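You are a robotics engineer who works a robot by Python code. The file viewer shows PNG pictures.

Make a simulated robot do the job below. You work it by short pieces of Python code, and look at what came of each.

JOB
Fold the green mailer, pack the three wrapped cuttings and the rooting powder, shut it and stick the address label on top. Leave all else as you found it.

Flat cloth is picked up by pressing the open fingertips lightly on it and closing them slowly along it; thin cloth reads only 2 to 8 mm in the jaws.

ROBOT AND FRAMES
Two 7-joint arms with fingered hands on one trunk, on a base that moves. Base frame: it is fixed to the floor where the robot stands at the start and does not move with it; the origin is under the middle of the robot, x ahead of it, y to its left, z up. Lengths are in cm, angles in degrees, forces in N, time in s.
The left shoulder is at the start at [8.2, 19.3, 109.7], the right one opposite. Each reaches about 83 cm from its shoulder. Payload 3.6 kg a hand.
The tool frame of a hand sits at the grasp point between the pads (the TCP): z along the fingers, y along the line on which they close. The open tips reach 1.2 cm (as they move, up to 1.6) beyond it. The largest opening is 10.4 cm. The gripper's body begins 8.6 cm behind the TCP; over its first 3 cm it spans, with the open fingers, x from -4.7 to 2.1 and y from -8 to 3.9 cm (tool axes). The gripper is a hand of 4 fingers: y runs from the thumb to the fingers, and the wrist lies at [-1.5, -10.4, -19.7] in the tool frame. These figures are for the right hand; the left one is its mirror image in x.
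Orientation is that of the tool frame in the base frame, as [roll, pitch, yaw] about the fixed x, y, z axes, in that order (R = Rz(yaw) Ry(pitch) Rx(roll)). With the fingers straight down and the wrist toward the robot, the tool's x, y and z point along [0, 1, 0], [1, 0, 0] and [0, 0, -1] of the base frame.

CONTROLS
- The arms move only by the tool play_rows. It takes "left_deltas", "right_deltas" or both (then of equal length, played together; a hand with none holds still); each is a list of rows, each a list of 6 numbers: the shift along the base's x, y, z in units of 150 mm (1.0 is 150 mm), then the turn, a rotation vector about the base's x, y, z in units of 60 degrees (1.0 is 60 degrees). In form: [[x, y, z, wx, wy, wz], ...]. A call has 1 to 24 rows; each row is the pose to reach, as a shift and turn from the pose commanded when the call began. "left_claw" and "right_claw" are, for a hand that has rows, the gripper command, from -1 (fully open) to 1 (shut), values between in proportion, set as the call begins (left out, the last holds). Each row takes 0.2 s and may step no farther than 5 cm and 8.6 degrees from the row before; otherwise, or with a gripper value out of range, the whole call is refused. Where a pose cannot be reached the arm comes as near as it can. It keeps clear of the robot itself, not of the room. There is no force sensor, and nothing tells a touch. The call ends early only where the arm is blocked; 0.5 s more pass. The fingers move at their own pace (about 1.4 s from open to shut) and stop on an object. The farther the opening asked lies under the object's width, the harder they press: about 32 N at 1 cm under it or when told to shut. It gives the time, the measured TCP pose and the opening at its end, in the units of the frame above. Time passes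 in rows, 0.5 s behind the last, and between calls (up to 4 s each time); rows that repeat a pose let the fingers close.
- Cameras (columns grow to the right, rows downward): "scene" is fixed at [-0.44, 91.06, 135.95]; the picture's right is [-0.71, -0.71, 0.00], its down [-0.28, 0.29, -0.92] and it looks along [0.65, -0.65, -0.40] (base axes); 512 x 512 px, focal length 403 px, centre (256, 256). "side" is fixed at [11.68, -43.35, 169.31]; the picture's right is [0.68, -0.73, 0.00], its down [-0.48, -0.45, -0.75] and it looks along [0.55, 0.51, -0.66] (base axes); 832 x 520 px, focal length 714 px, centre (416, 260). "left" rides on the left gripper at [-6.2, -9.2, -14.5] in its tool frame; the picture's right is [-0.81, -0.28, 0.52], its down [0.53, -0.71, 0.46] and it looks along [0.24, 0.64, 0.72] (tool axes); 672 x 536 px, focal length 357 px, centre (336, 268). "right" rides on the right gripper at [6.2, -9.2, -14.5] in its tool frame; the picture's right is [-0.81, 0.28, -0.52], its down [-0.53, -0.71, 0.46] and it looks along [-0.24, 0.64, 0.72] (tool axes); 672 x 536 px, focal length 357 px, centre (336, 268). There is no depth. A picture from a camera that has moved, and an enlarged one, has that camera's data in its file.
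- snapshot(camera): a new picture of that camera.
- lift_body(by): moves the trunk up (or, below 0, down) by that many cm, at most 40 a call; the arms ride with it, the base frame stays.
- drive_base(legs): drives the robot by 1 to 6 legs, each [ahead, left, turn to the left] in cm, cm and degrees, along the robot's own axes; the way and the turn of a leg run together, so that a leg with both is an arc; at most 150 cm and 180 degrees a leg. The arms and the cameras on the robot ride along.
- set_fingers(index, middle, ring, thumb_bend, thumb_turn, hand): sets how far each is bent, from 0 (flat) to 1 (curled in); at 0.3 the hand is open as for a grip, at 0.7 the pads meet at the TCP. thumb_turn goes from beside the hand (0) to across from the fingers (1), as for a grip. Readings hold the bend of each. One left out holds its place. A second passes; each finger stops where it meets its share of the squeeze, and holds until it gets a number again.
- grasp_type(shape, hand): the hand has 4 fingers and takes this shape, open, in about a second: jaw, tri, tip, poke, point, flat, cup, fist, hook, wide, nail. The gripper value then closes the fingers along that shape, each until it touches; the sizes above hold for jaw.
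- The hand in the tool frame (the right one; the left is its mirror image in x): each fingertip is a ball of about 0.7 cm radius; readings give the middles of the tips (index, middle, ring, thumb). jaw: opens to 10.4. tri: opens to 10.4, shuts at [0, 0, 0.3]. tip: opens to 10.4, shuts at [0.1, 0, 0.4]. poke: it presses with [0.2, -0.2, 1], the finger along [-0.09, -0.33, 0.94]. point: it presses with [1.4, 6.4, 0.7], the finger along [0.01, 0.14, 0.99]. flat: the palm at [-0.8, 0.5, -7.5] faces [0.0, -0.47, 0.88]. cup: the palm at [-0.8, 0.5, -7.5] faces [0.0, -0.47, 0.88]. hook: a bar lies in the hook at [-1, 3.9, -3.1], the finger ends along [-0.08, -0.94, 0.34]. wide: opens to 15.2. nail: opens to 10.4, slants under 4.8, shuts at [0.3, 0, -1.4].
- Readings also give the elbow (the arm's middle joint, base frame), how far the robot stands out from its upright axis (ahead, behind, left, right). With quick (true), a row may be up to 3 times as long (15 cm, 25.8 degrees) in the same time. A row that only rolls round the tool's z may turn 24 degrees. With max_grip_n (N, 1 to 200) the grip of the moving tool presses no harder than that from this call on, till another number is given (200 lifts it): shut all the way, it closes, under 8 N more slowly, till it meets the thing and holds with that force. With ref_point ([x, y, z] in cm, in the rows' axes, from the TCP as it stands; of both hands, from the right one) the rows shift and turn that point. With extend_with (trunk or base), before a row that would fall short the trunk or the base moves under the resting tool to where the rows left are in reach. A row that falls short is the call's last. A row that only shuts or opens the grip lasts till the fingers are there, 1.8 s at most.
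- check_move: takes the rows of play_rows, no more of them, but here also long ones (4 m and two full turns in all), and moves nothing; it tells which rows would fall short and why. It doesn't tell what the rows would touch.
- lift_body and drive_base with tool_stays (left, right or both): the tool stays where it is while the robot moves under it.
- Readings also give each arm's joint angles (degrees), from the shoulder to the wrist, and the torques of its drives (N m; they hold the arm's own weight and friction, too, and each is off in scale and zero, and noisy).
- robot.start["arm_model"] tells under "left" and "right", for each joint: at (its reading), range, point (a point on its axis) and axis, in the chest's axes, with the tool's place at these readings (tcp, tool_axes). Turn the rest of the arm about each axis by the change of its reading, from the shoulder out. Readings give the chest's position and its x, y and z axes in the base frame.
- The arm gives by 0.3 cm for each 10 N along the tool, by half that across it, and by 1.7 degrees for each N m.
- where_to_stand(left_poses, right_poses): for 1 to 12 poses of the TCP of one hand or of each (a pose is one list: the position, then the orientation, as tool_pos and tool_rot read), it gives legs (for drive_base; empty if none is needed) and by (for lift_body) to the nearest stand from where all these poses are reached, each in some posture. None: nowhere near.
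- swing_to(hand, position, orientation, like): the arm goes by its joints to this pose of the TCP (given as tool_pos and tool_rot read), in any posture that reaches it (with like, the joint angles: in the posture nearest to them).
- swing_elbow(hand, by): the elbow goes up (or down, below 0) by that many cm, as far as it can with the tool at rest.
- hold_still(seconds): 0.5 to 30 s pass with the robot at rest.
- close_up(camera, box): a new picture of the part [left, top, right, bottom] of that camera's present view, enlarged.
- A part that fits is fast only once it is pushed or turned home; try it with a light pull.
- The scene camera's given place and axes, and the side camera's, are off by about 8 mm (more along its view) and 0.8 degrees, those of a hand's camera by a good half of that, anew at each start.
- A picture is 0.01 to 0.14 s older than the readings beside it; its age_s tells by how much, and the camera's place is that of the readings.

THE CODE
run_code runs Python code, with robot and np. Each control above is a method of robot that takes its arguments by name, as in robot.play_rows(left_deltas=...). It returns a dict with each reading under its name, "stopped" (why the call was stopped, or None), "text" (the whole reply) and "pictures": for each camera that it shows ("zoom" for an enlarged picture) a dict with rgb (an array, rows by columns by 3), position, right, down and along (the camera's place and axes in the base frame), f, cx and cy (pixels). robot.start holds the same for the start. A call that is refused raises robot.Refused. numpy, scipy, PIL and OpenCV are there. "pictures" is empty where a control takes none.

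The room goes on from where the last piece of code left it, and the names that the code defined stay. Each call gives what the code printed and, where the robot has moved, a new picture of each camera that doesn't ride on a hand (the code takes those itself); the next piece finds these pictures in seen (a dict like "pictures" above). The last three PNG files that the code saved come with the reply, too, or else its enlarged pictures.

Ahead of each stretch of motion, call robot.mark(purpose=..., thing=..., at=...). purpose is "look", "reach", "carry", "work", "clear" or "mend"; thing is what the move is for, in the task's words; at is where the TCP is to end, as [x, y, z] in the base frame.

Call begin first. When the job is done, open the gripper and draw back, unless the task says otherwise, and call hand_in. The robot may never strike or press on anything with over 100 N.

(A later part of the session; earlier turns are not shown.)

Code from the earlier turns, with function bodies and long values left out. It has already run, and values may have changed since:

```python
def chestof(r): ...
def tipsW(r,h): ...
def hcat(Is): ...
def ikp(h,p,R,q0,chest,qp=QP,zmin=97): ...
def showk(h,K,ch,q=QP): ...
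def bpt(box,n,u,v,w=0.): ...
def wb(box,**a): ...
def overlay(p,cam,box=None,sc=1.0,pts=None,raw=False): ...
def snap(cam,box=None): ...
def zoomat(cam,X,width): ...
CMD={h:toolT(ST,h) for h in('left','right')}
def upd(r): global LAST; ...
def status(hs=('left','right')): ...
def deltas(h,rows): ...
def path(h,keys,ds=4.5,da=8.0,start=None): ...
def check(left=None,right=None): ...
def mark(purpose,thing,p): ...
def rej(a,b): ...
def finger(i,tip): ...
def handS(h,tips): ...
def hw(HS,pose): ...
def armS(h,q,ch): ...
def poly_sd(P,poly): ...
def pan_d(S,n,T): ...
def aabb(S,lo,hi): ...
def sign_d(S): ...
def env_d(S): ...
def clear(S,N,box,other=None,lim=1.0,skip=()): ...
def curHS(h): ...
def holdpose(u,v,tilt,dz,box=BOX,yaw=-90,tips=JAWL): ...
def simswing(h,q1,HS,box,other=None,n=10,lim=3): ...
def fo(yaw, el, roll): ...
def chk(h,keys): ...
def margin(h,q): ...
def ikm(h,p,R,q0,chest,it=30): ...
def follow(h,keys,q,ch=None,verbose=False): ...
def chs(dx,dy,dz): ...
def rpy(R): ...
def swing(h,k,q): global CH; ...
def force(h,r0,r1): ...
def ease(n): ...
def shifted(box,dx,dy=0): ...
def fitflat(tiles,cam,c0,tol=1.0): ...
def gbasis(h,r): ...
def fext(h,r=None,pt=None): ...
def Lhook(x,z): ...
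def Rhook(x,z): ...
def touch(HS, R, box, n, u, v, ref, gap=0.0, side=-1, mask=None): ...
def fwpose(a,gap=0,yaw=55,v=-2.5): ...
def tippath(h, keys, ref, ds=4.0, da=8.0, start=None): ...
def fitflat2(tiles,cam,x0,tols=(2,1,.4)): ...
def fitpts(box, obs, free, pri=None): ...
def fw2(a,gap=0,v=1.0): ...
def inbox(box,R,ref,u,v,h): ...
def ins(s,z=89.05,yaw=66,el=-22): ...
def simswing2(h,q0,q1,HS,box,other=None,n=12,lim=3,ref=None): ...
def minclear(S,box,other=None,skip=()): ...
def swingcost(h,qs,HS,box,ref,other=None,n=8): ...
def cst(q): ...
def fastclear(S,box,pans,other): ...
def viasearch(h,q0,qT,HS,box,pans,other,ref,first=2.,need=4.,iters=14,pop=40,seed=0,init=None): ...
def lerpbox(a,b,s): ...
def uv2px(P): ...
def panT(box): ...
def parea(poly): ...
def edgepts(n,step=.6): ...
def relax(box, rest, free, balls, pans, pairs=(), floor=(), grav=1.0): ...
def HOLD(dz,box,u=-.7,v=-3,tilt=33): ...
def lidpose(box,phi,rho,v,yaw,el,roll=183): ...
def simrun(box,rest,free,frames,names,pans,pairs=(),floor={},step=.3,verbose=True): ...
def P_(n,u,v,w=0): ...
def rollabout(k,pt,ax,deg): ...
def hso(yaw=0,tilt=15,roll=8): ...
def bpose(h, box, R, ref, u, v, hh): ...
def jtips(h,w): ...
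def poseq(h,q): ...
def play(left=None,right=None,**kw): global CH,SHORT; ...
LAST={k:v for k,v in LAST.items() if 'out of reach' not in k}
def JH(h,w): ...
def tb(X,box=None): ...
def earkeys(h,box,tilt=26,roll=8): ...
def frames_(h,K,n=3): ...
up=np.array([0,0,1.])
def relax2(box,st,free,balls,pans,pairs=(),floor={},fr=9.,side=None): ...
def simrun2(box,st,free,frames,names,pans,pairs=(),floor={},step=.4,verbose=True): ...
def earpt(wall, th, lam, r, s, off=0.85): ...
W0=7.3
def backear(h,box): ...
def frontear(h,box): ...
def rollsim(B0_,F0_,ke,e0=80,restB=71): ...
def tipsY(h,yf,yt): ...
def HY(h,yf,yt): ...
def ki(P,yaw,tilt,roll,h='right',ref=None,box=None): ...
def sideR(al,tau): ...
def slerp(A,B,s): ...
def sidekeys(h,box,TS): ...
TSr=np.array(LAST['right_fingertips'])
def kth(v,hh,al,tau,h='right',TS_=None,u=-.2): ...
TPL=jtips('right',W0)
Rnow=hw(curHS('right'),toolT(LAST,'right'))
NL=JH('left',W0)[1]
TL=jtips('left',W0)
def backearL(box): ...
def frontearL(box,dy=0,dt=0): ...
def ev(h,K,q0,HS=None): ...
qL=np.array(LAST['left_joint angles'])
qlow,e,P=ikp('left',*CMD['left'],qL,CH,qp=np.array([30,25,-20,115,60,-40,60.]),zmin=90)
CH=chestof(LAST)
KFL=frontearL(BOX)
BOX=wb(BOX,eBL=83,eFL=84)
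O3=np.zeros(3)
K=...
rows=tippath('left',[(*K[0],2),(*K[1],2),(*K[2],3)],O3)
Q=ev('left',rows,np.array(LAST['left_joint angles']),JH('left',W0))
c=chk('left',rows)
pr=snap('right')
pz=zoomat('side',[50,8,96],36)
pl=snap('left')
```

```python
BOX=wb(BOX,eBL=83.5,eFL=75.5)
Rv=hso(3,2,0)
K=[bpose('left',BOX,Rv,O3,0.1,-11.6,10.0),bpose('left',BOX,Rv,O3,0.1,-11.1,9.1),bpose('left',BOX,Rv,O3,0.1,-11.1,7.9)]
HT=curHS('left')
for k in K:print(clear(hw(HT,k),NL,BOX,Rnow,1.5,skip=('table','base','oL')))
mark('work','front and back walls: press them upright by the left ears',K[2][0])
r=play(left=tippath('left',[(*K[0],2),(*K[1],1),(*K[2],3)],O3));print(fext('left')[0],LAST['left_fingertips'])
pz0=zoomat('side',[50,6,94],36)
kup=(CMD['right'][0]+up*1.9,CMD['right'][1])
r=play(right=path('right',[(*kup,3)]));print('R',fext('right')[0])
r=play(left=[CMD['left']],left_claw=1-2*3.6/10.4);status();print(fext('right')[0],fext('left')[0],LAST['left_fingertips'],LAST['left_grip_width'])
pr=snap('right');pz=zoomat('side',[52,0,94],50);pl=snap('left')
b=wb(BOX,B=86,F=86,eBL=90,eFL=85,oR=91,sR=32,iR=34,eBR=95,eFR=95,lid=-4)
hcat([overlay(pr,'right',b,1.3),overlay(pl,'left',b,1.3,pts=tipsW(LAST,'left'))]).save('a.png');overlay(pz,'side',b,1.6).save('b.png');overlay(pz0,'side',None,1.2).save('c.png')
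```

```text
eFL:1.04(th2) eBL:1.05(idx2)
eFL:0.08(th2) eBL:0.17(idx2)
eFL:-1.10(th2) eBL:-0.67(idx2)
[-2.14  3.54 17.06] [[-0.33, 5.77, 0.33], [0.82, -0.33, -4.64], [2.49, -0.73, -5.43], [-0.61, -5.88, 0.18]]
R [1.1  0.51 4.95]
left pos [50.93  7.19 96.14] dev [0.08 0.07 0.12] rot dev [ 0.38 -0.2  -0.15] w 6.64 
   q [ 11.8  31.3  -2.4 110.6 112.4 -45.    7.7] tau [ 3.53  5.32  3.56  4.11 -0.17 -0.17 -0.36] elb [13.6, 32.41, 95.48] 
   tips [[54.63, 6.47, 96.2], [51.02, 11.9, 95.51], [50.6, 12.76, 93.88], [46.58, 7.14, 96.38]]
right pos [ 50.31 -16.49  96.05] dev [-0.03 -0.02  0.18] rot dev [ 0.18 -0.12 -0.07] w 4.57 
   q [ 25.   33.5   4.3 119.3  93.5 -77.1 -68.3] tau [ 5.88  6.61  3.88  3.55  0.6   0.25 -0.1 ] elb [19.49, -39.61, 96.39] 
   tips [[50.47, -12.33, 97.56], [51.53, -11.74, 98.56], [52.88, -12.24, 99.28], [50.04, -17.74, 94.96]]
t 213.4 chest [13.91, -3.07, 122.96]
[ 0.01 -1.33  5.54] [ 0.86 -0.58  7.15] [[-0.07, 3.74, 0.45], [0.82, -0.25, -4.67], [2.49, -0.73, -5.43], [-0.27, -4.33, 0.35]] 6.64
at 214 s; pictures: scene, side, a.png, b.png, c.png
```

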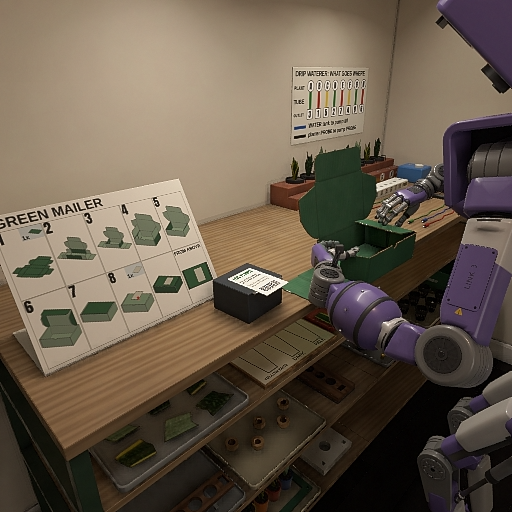

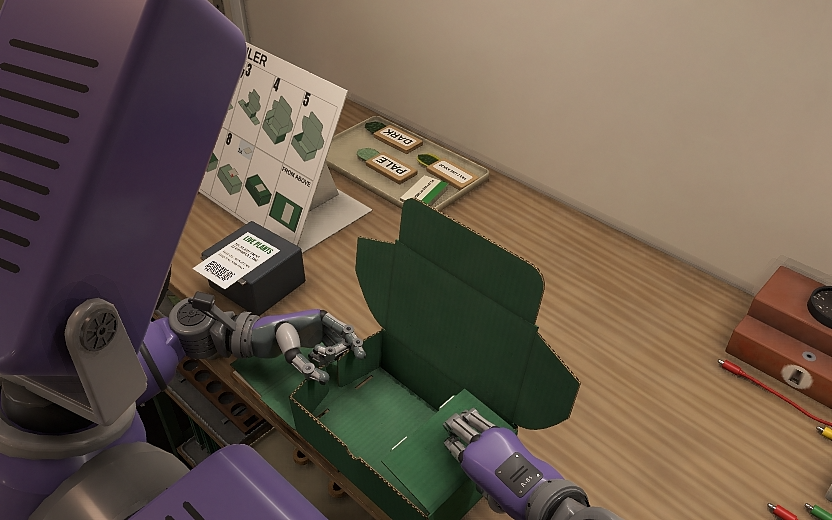

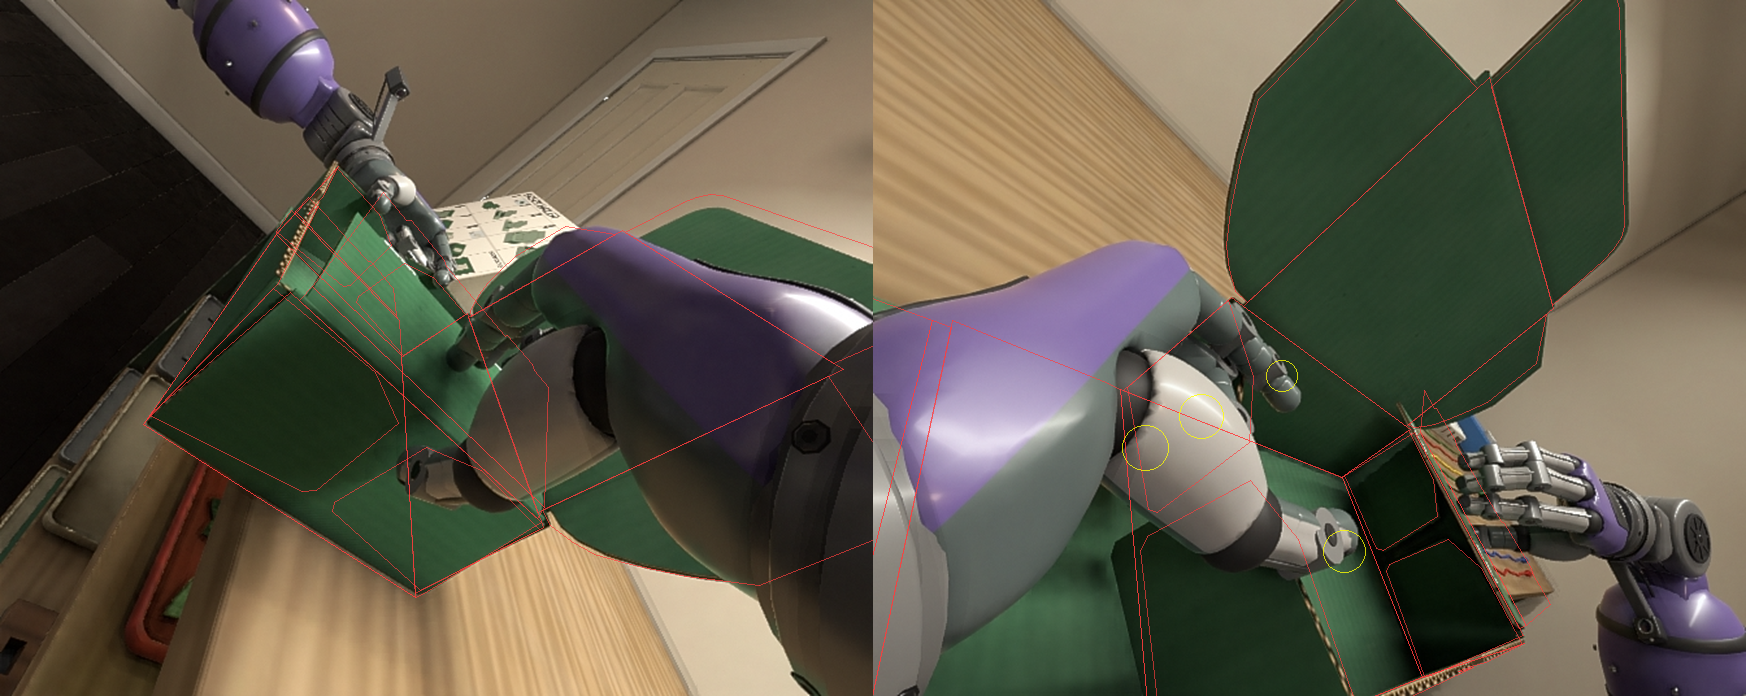

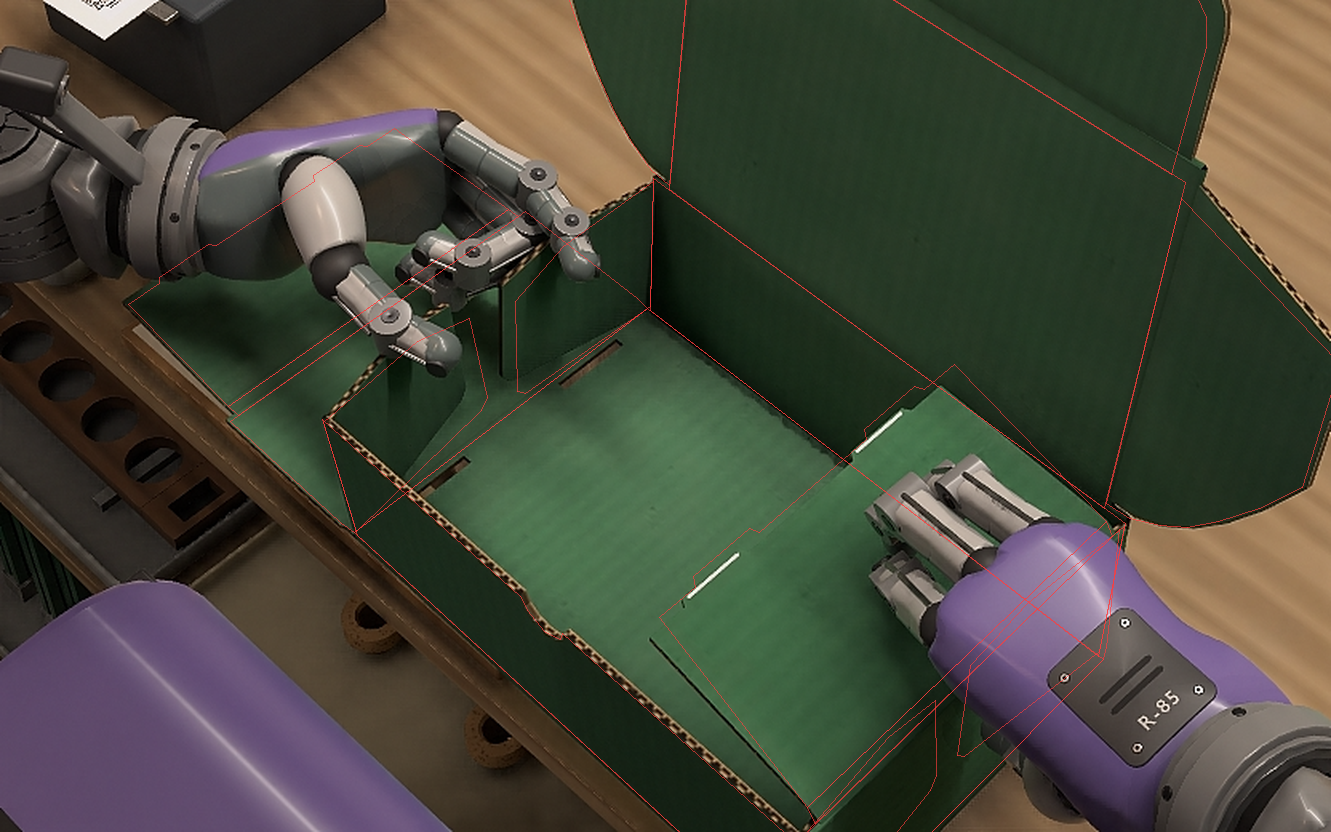

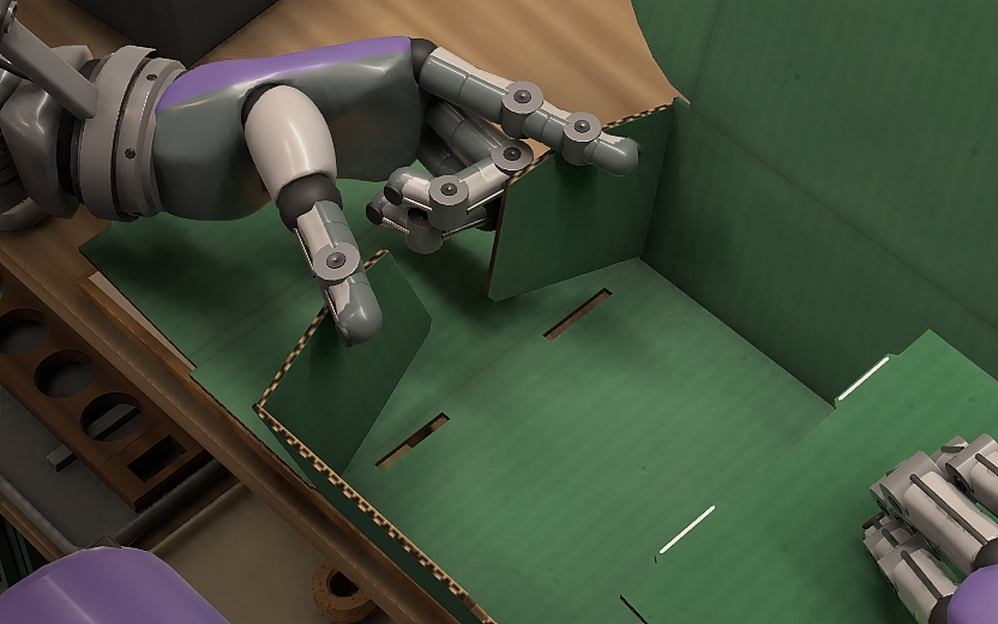

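```python
BOX=wb(b,eBL=84,eFL=77,sR=35,iR=37)
k2=kth(-13.2,4.4,154,17);kC=kth(-13.15,3.6,165,17)
mark('work','right inner wall of the green mailer',kC[0])
r=play(right=tippath('right',[(*k2,5)],TSr[3]));status();print(fext('right')[0],fext('left')[0],LAST['right_fingertips'],LAST['left_fingertips'])
F=fext('right')[0]
if F[2]<14:
    r=play(right=tippath('right',[(*kC,4)],TSr[3]));status(('right',));print(fext('right')[0],fext('left')[0],LAST['right_fingertips'])
pr=snap('right');pz=zoomat('side',[52,-4,94],45);pl=snap('left')
b=wb(BOX,oR=89,sR=62,iR=68,eBR=90,eFR=90)
hcat([overlay(pr,'right',b,1.3),overlay(pl,'left',b,1.3,pts=tipsW(LAST,'right'))]).save('a.png');overlay(pz,'side',b,1.6).save('b.png')
```

```text
left pos [50.87  7.19 96.19] dev [0.02 0.07 0.17] rot dev [ 0.28 -0.2  -0.05] w 3.76 
   q [ 11.8  31.2  -2.4 110.5 112.5 -45.1   7.7] tau [ 3.54  6.28  2.37  4.04 -0.71 -0.27 -0.32] elb [13.6, 32.41, 95.48] 
   tips [[53.42, 6.61, 96.2], [50.85, 11.91, 95.44], [50.54, 12.89, 93.88], [48.21, 7.13, 96.35]]
right pos [ 50.34 -15.9   93.79] dev [-0.08 -0.02  0.24] rot dev [ 0.09  0.12 -0.19] w 4.71 
   q [ 24.3  32.8   1.6 118.6  89.8 -75.9 -69.1] tau [ 5.77  6.17  4.26  3.33  0.24  0.25 -0.08] elb [19.21, -39.0, 96.16] 
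   tips [[50.6, -11.57, 95.35], [51.61, -11.07, 96.11], [52.97, -11.54, 96.83], [50.06, -17.19, 92.75]]
t 215.4 chest [13.91, -3.04, 122.97]
[-0.86 -0.8   6.67] [0.07 1.55 9.17] [[-0.02, 4.58, 0.53], [-1.1, 5.38, 0.39], [-2.66, 5.3, -0.02], [0.35, -1.62, 0.27]] [[-0.02, 2.58, 0.4], [0.94, -0.35, -4.67], [2.53, -0.73, -5.57], [-0.18, -2.65, 0.24]]
right pos [ 50.42 -15.82  92.6 ] dev [-0.01 -0.16  0.11] rot dev [ 0.04 -0.1  -0.11] w 4.76 
   q [ 28.2  35.5  -5.  122.3  79.1 -77.5 -62.3] tau [ 6.04  6.67  5.27  3.12  0.21  0.25 -0.11] elb [21.28, -40.12, 96.84] 
   tips [[50.68, -11.27, 93.3], [51.68, -10.63, 93.95], [53.04, -10.96, 94.75], [50.14, -17.29, 91.83]]
t 216.7 chest [13.92, -3.03, 122.97]
[-0.48  0.54  6.17] [0.95 1.73 9.86] [[-0.02, 4.58, 0.53], [-1.1, 5.38, 0.39], [-2.66, 5.3, -0.02], [0.35, -1.62, 0.27]]
at 217 s; pictures: scene, side, a.png, b.png
```

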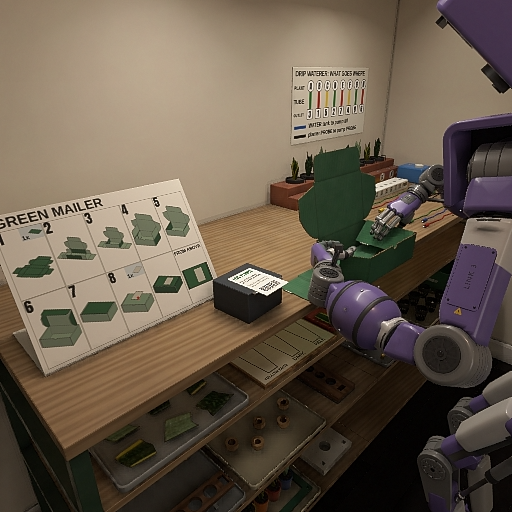

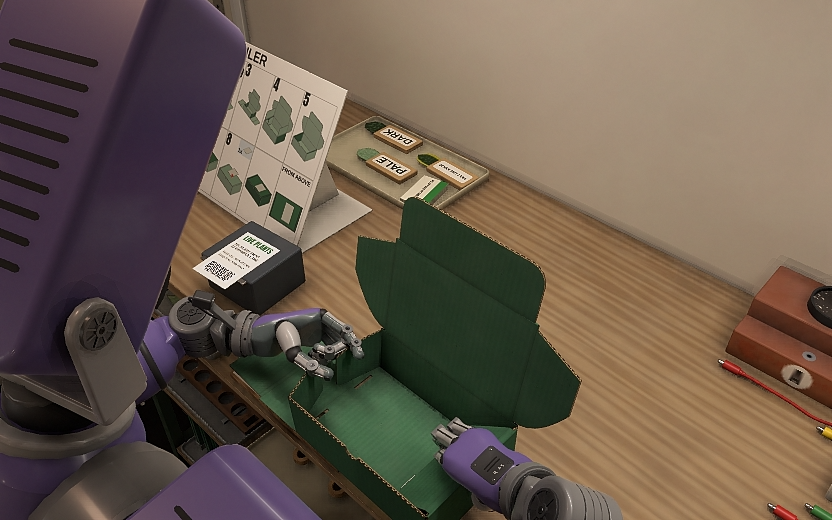

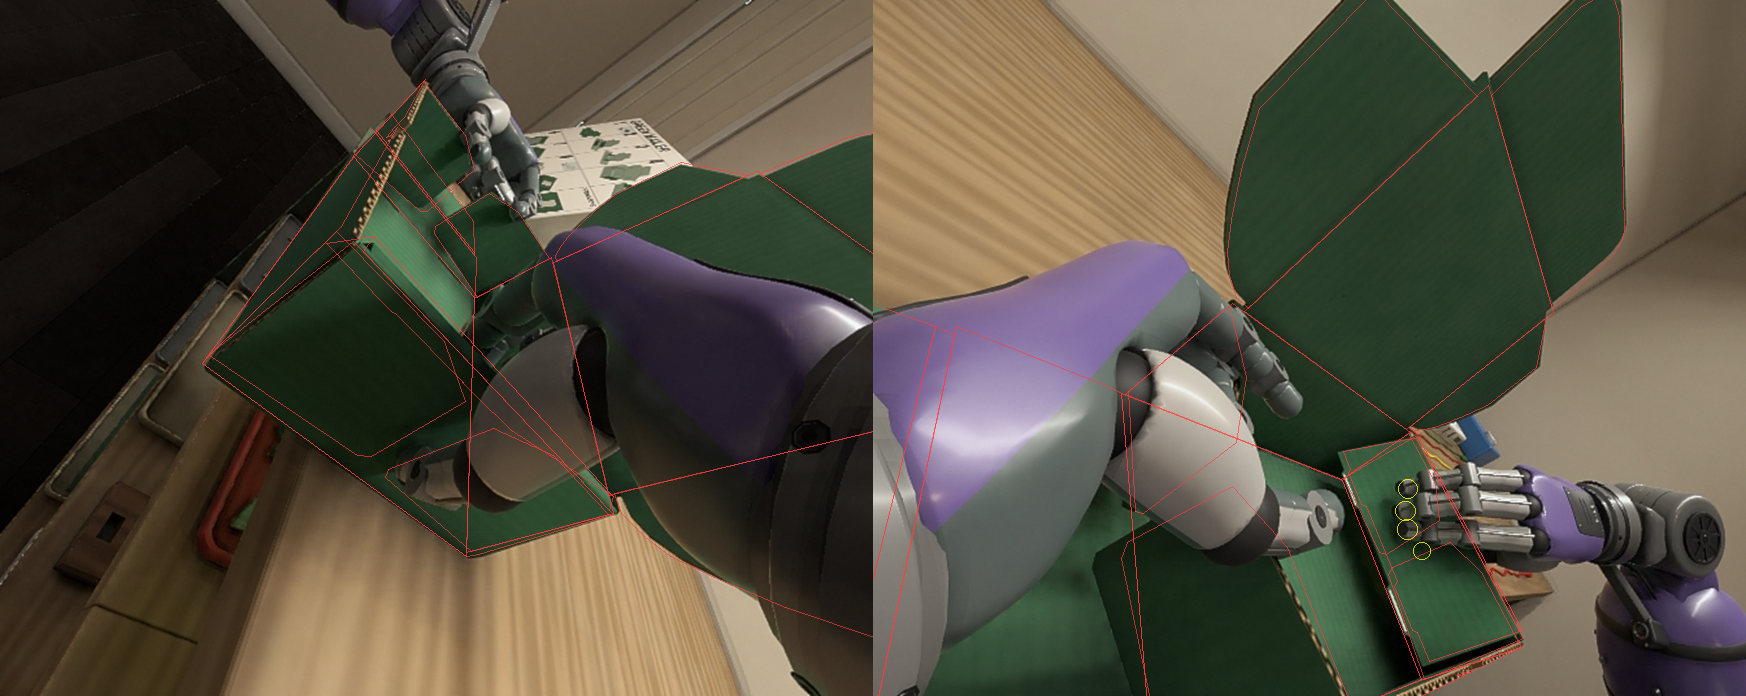

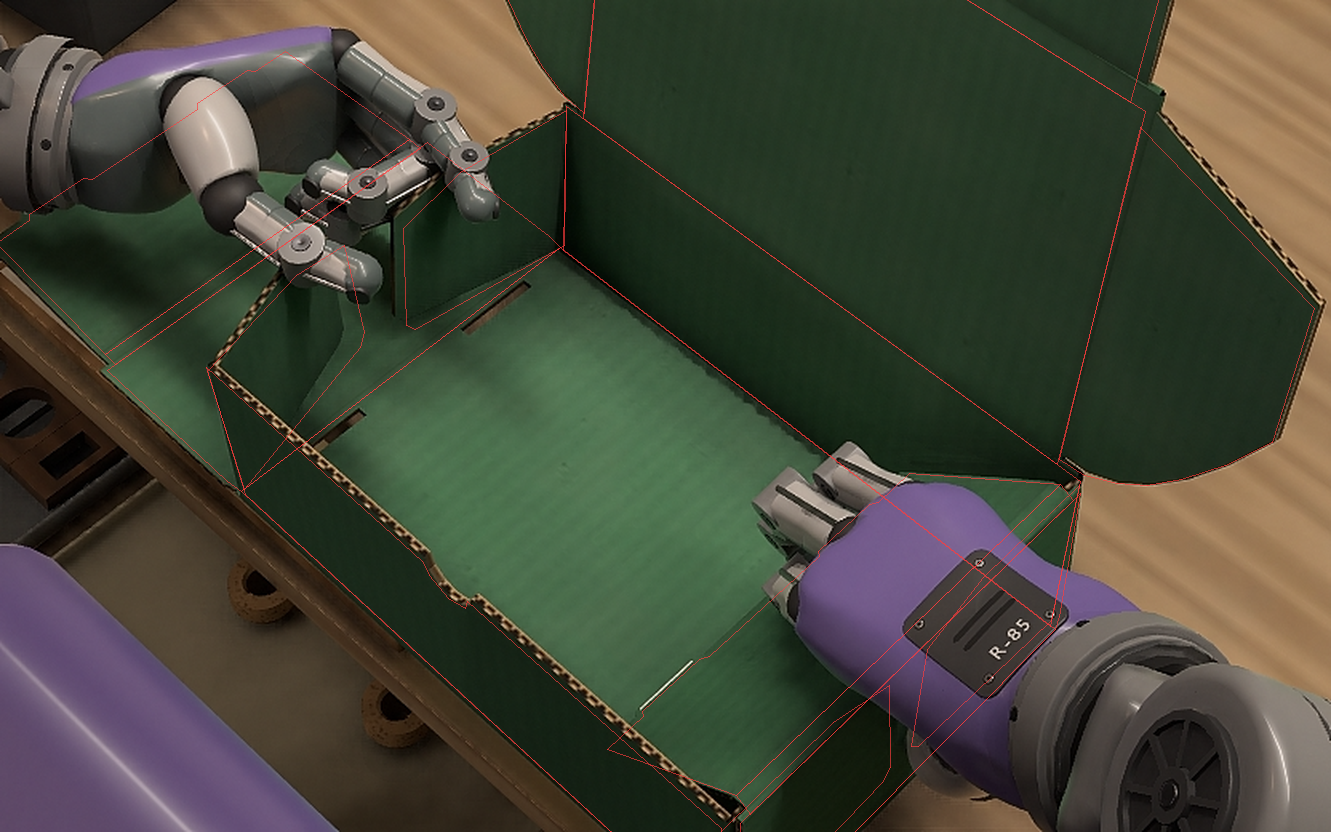

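```python
r=upd(robot.set_fingers(index=.72,middle=.72,ring=.72,hand='right'));print(r['text'])
```

```text
t: 218.0
left_tool_pos: [50.96, 7.14, 96.13]
left_tool_rot: [-177.2, 87.7, 89.0]
left_grip_width: 3.34
left_shape: tip
left_bend: [0.55, 0.93, 0.95, 0.57, 1.0]
left_fingertips: [[0.0, 2.59, 0.41], [0.93, -0.34, -4.66], [2.53, -0.73, -5.57], [0.21, -2.67, 0.28]]
left_joint angles: [11.7, 31.2, -2.4, 110.5, 112.4, -45.0, 7.6]
left_joint torques: [3.93, 5.27, 3.97, 4.31, 0.1, -0.12, -0.27]
left_elbow: [13.33, 32.57, 95.26]
right_tool_pos: [50.43, -15.8, 92.6]
right_tool_rot: [164.5, 16.6, 174.6]
right_grip_width: 3.97
right_shape: fingers
right_bend: [0.46, 0.59, 0.63, 0.63, 0.99]
right_fingertips: [[0.45, 3.61, 0.56], [-1.3, 1.99, 0.63], [-3.02, 1.59, -0.04], [0.35, -1.87, 0.37]]
right_joint angles: [28.4, 35.5, -5.2, 122.3, 79.1, -77.7, -62.3]
right_joint torques: [6.87, 7.01, 6.09, 3.07, 0.15, 0.37, -0.01]
right_elbow: [21.23, -39.93, 97.13]
trunk travel left (down, up): [-45.1, 8.5]
robot x, y, heading: [9.9, -3.02, 0.1]
stands out: [45.9, 26.0, 42.3, 44.5]
chest position: [13.91, -3.02, 122.96]
chest axes: [[0.92, 0.0015, -0.392], [-0.0018, 1.0, -0.0002], [0.392, 0.0009, 0.92]]
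at 218 s; pictures: scene, side
```

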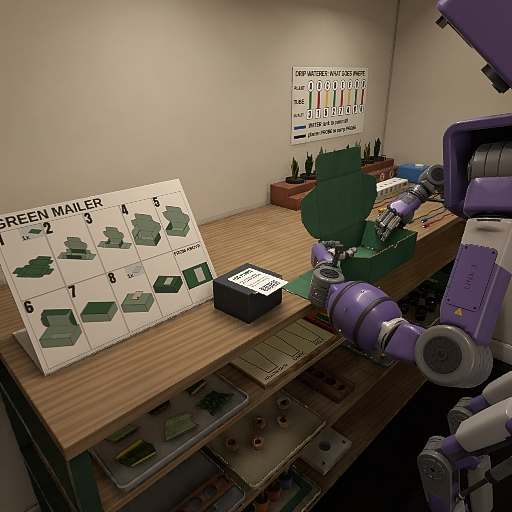

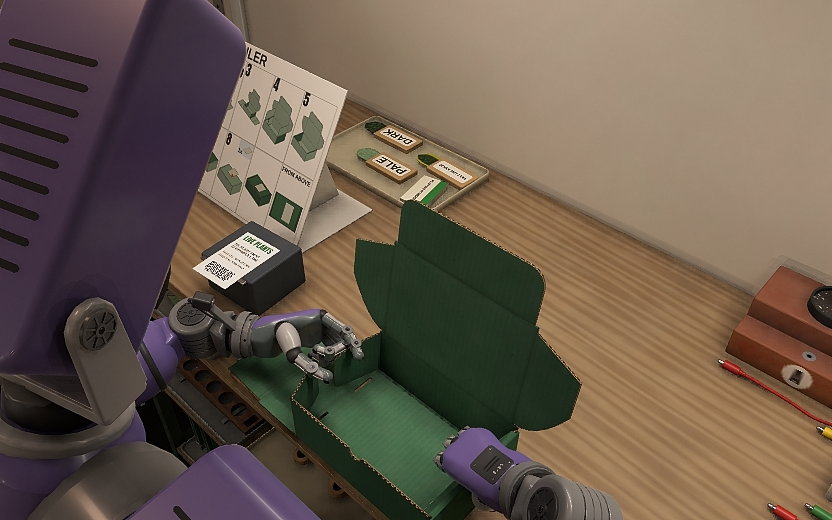

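```python
r=upd(robot.hold_still(seconds=0.5));print('\n'.join(l for l in r['text'].split('\n') if not any(s in l for s in('joint','elbow','chest','stands','trunk','robot x'))))
print(tb(tipsW(LAST,'right')).round(2),fext('right')[0],fext('left')[0])
b=wb(BOX,oR=90,sR=90,iR=90,eBR=90,eFR=90,B=87,F=87)
z1=zoomat('left',bpt(BOX,'base',0,-11.6,3.5),24);z2=zoomat('scene',bpt(BOX,'base',0,-11.6,4),26);pr=snap('right');pz=zoomat('side',[52,-4,94],45)
overlay(z1,'left',None,1.8).save('a.png');hcat([overlay(z2,'scene',None,1.5),overlay(pr,'right',b,1.4)]).save('b.png');overlay(pz,'side',b,1.6).save('c.png')
```

```text
t: 218.8
left_tool_pos: [50.96, 7.13, 96.09]
left_tool_rot: [174.2, 87.8, 80.2]
left_grip_width: 3.75
left_shape: tip
left_bend: [0.56, 0.93, 0.95, 0.55, 1.0]
left_fingertips: [[-0.02, 2.5, 0.39], [0.93, -0.34, -4.66], [2.53, -0.73, -5.57], [0.07, -2.56, 0.3]]
right_tool_pos: [50.46, -15.8, 92.63]
right_tool_rot: [164.5, 16.6, 174.6]
right_grip_width: 3.99
right_shape: fingers
right_bend: [0.46, 0.64, 0.66, 0.63, 0.99]
right_fingertips: [[0.45, 3.61, 0.56], [-1.37, 1.36, 0.49], [-2.81, 1.23, 0.06], [0.39, -1.91, 0.4]]
[[ -0.18  -8.16   4.89]
 [  1.54 -10.49   4.9 ]
 [  2.79 -10.83   5.67]
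 [ -0.16 -13.54   3.64]] [-0.52  1.61  5.87] [ 1.12 -2.02  4.85]
at 219 s; pictures: scene, side, a.png, b.png, c.png
```

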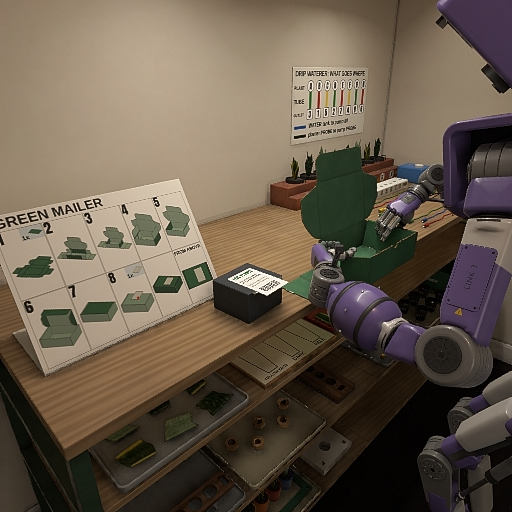

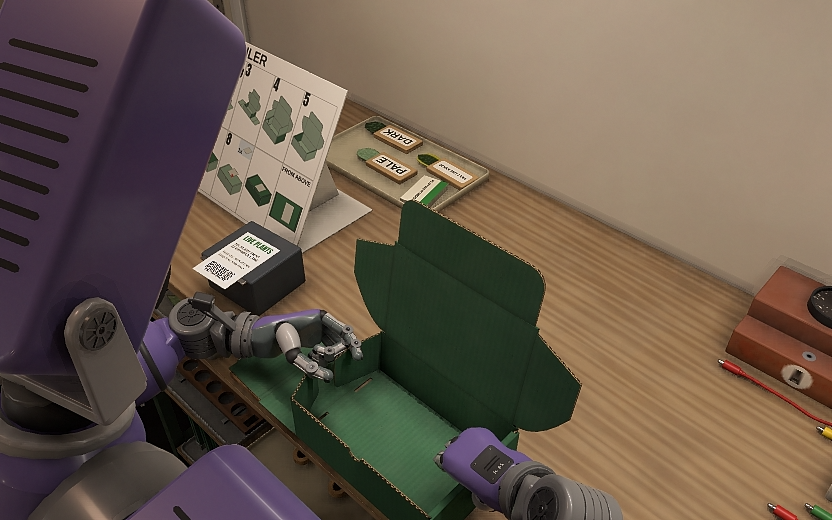

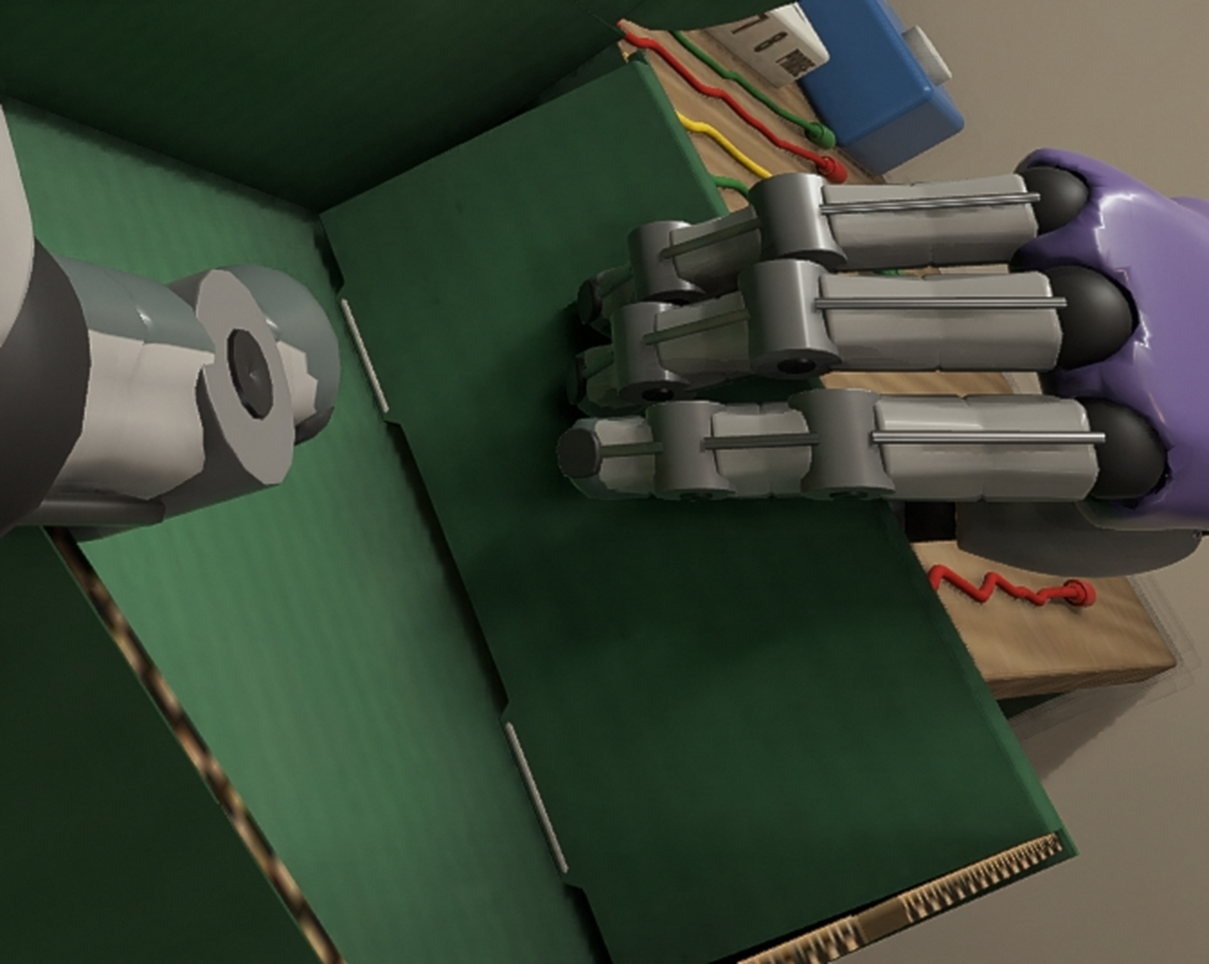

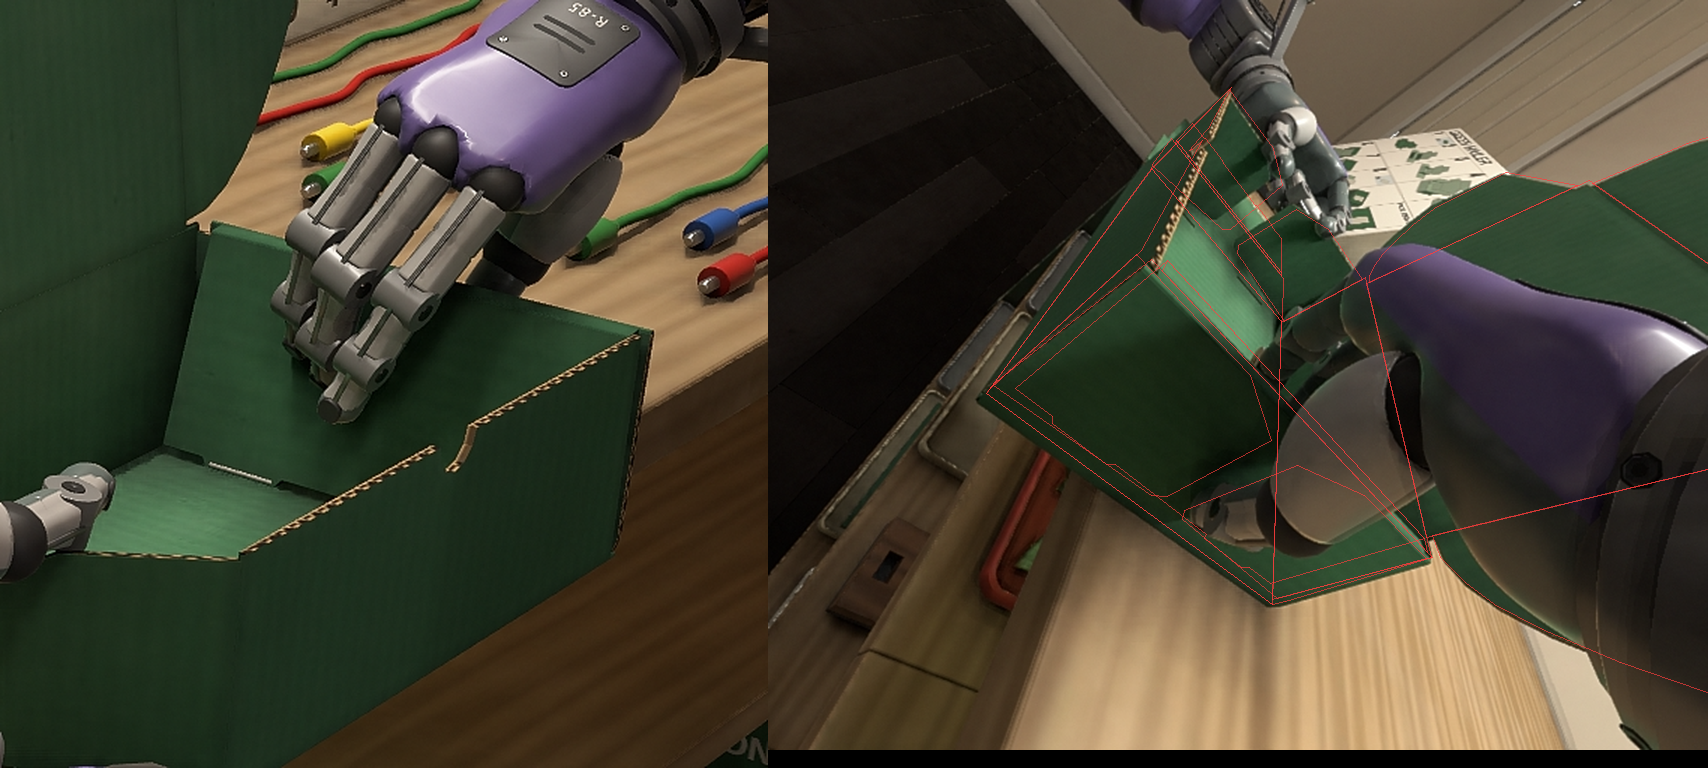

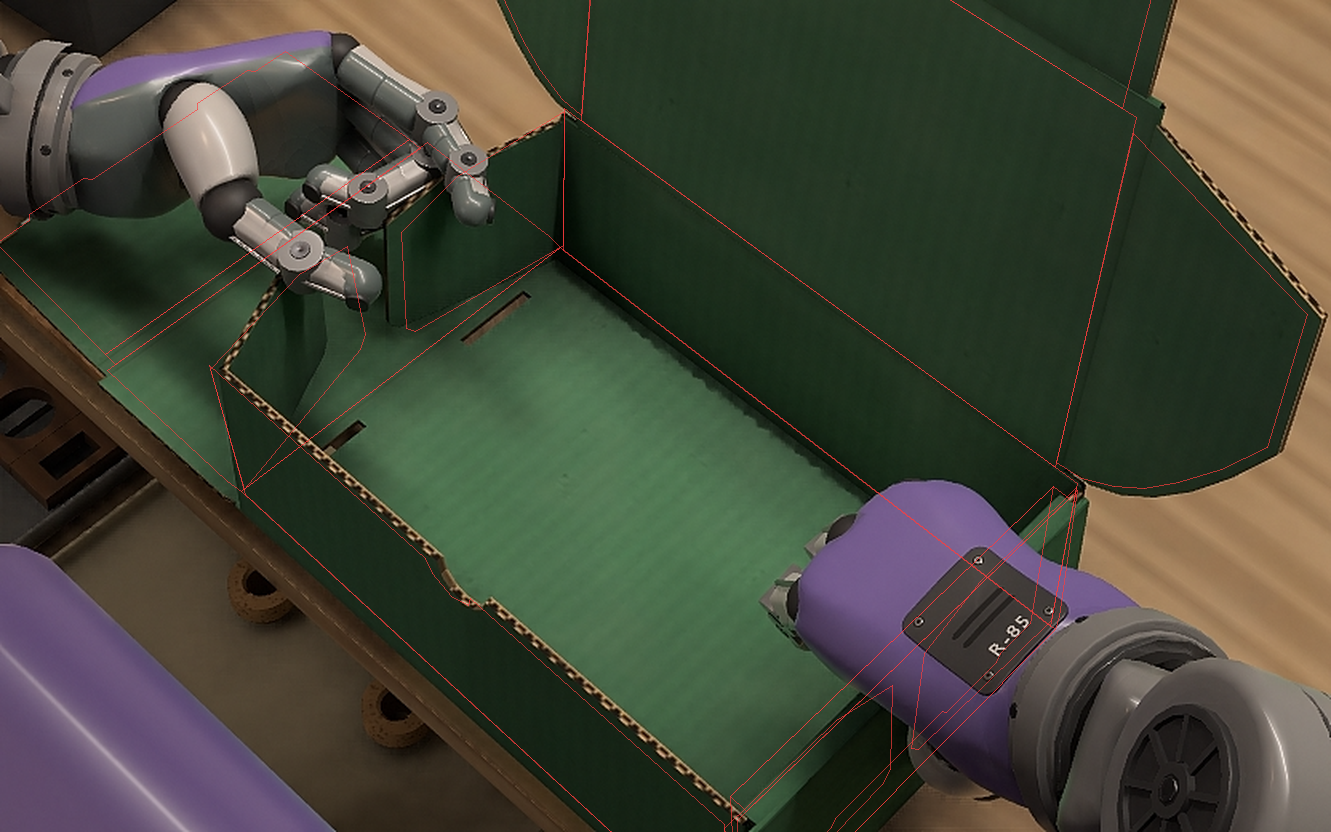

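```python
def brief(r): print('\n'.join(l for l in r['text'].split('\n') if not any(s in l for s in('joint','elbow','chest','stands','trunk','robot x','_shape','tool_rot'))))
r=upd(robot.set_fingers(index=.75,middle=.74,ring=.73,hand='right'));brief(r)
r=upd(robot.hold_still(seconds=0.6));brief(r)
print(tb(tipsW(LAST,'right')).round(2),fext('right')[0],fext('left')[0])
z1=zoomat('left',bpt(BOX,'base',0,-11.6,3.5),24);z2=zoomat('scene',bpt(BOX,'base',0,-11.6,4),26);pr=snap('right');pz=zoomat('side',[52,-4,94],45)
overlay(z1,'left',None,1.8).save('a.png');hcat([overlay(z2,'scene',None,1.5),overlay(pr,'right',b,1.4)]).save('b.png');overlay(pz,'side',b,1.6).save('c.png')
```

```text
t: 220.2
left_tool_pos: [50.82, 7.07, 95.99]
left_grip_width: 3.7
left_bend: [0.56, 0.93, 0.95, 0.55, 1.0]
left_fingertips: [[0.07, 2.35, 0.46], [0.88, -0.43, -4.87], [2.53, -0.73, -5.57], [-0.02, -2.58, 0.31]]
right_tool_pos: [50.53, -15.77, 92.55]
right_grip_width: 1.68
right_bend: [0.71, 0.71, 0.71, 0.61, 0.99]
right_fingertips: [[0.7, 0.5, 0.06], [-1.12, 0.64, 0.12], [-2.58, 0.56, -0.17], [0.44, -2.66, 0.52]]
t: 220.8
left_tool_pos: [50.81, 7.07, 95.99]
left_grip_width: 3.69
left_bend: [0.56, 0.93, 0.95, 0.55, 1.0]
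left_fingertips: [[-0.01, 2.55, 0.41], [0.87, -0.46, -4.71], [2.53, -0.73, -5.57], [-0.02, -2.58, 0.31]]
right_tool_pos: [50.51, -15.76, 92.56]
right_grip_width: 1.68
right_bend: [0.72, 0.71, 0.72, 0.68, 0.99]
right_fingertips: [[0.7, 0.5, 0.06], [-1.12, 0.64, 0.12], [-2.77, 0.45, -0.25], [0.44, -2.66, 0.52]]
[[ -0.51 -11.23   4.41]
 [  1.25 -11.22   4.91]
 [  2.72 -11.61   5.67]
 [ -0.13 -14.2    3.26]] [-0.9   2.13  7.1 ] [ 0.66 -2.27  3.94]
at 221 s; pictures: scene, side, a.png, b.png, c.png
```

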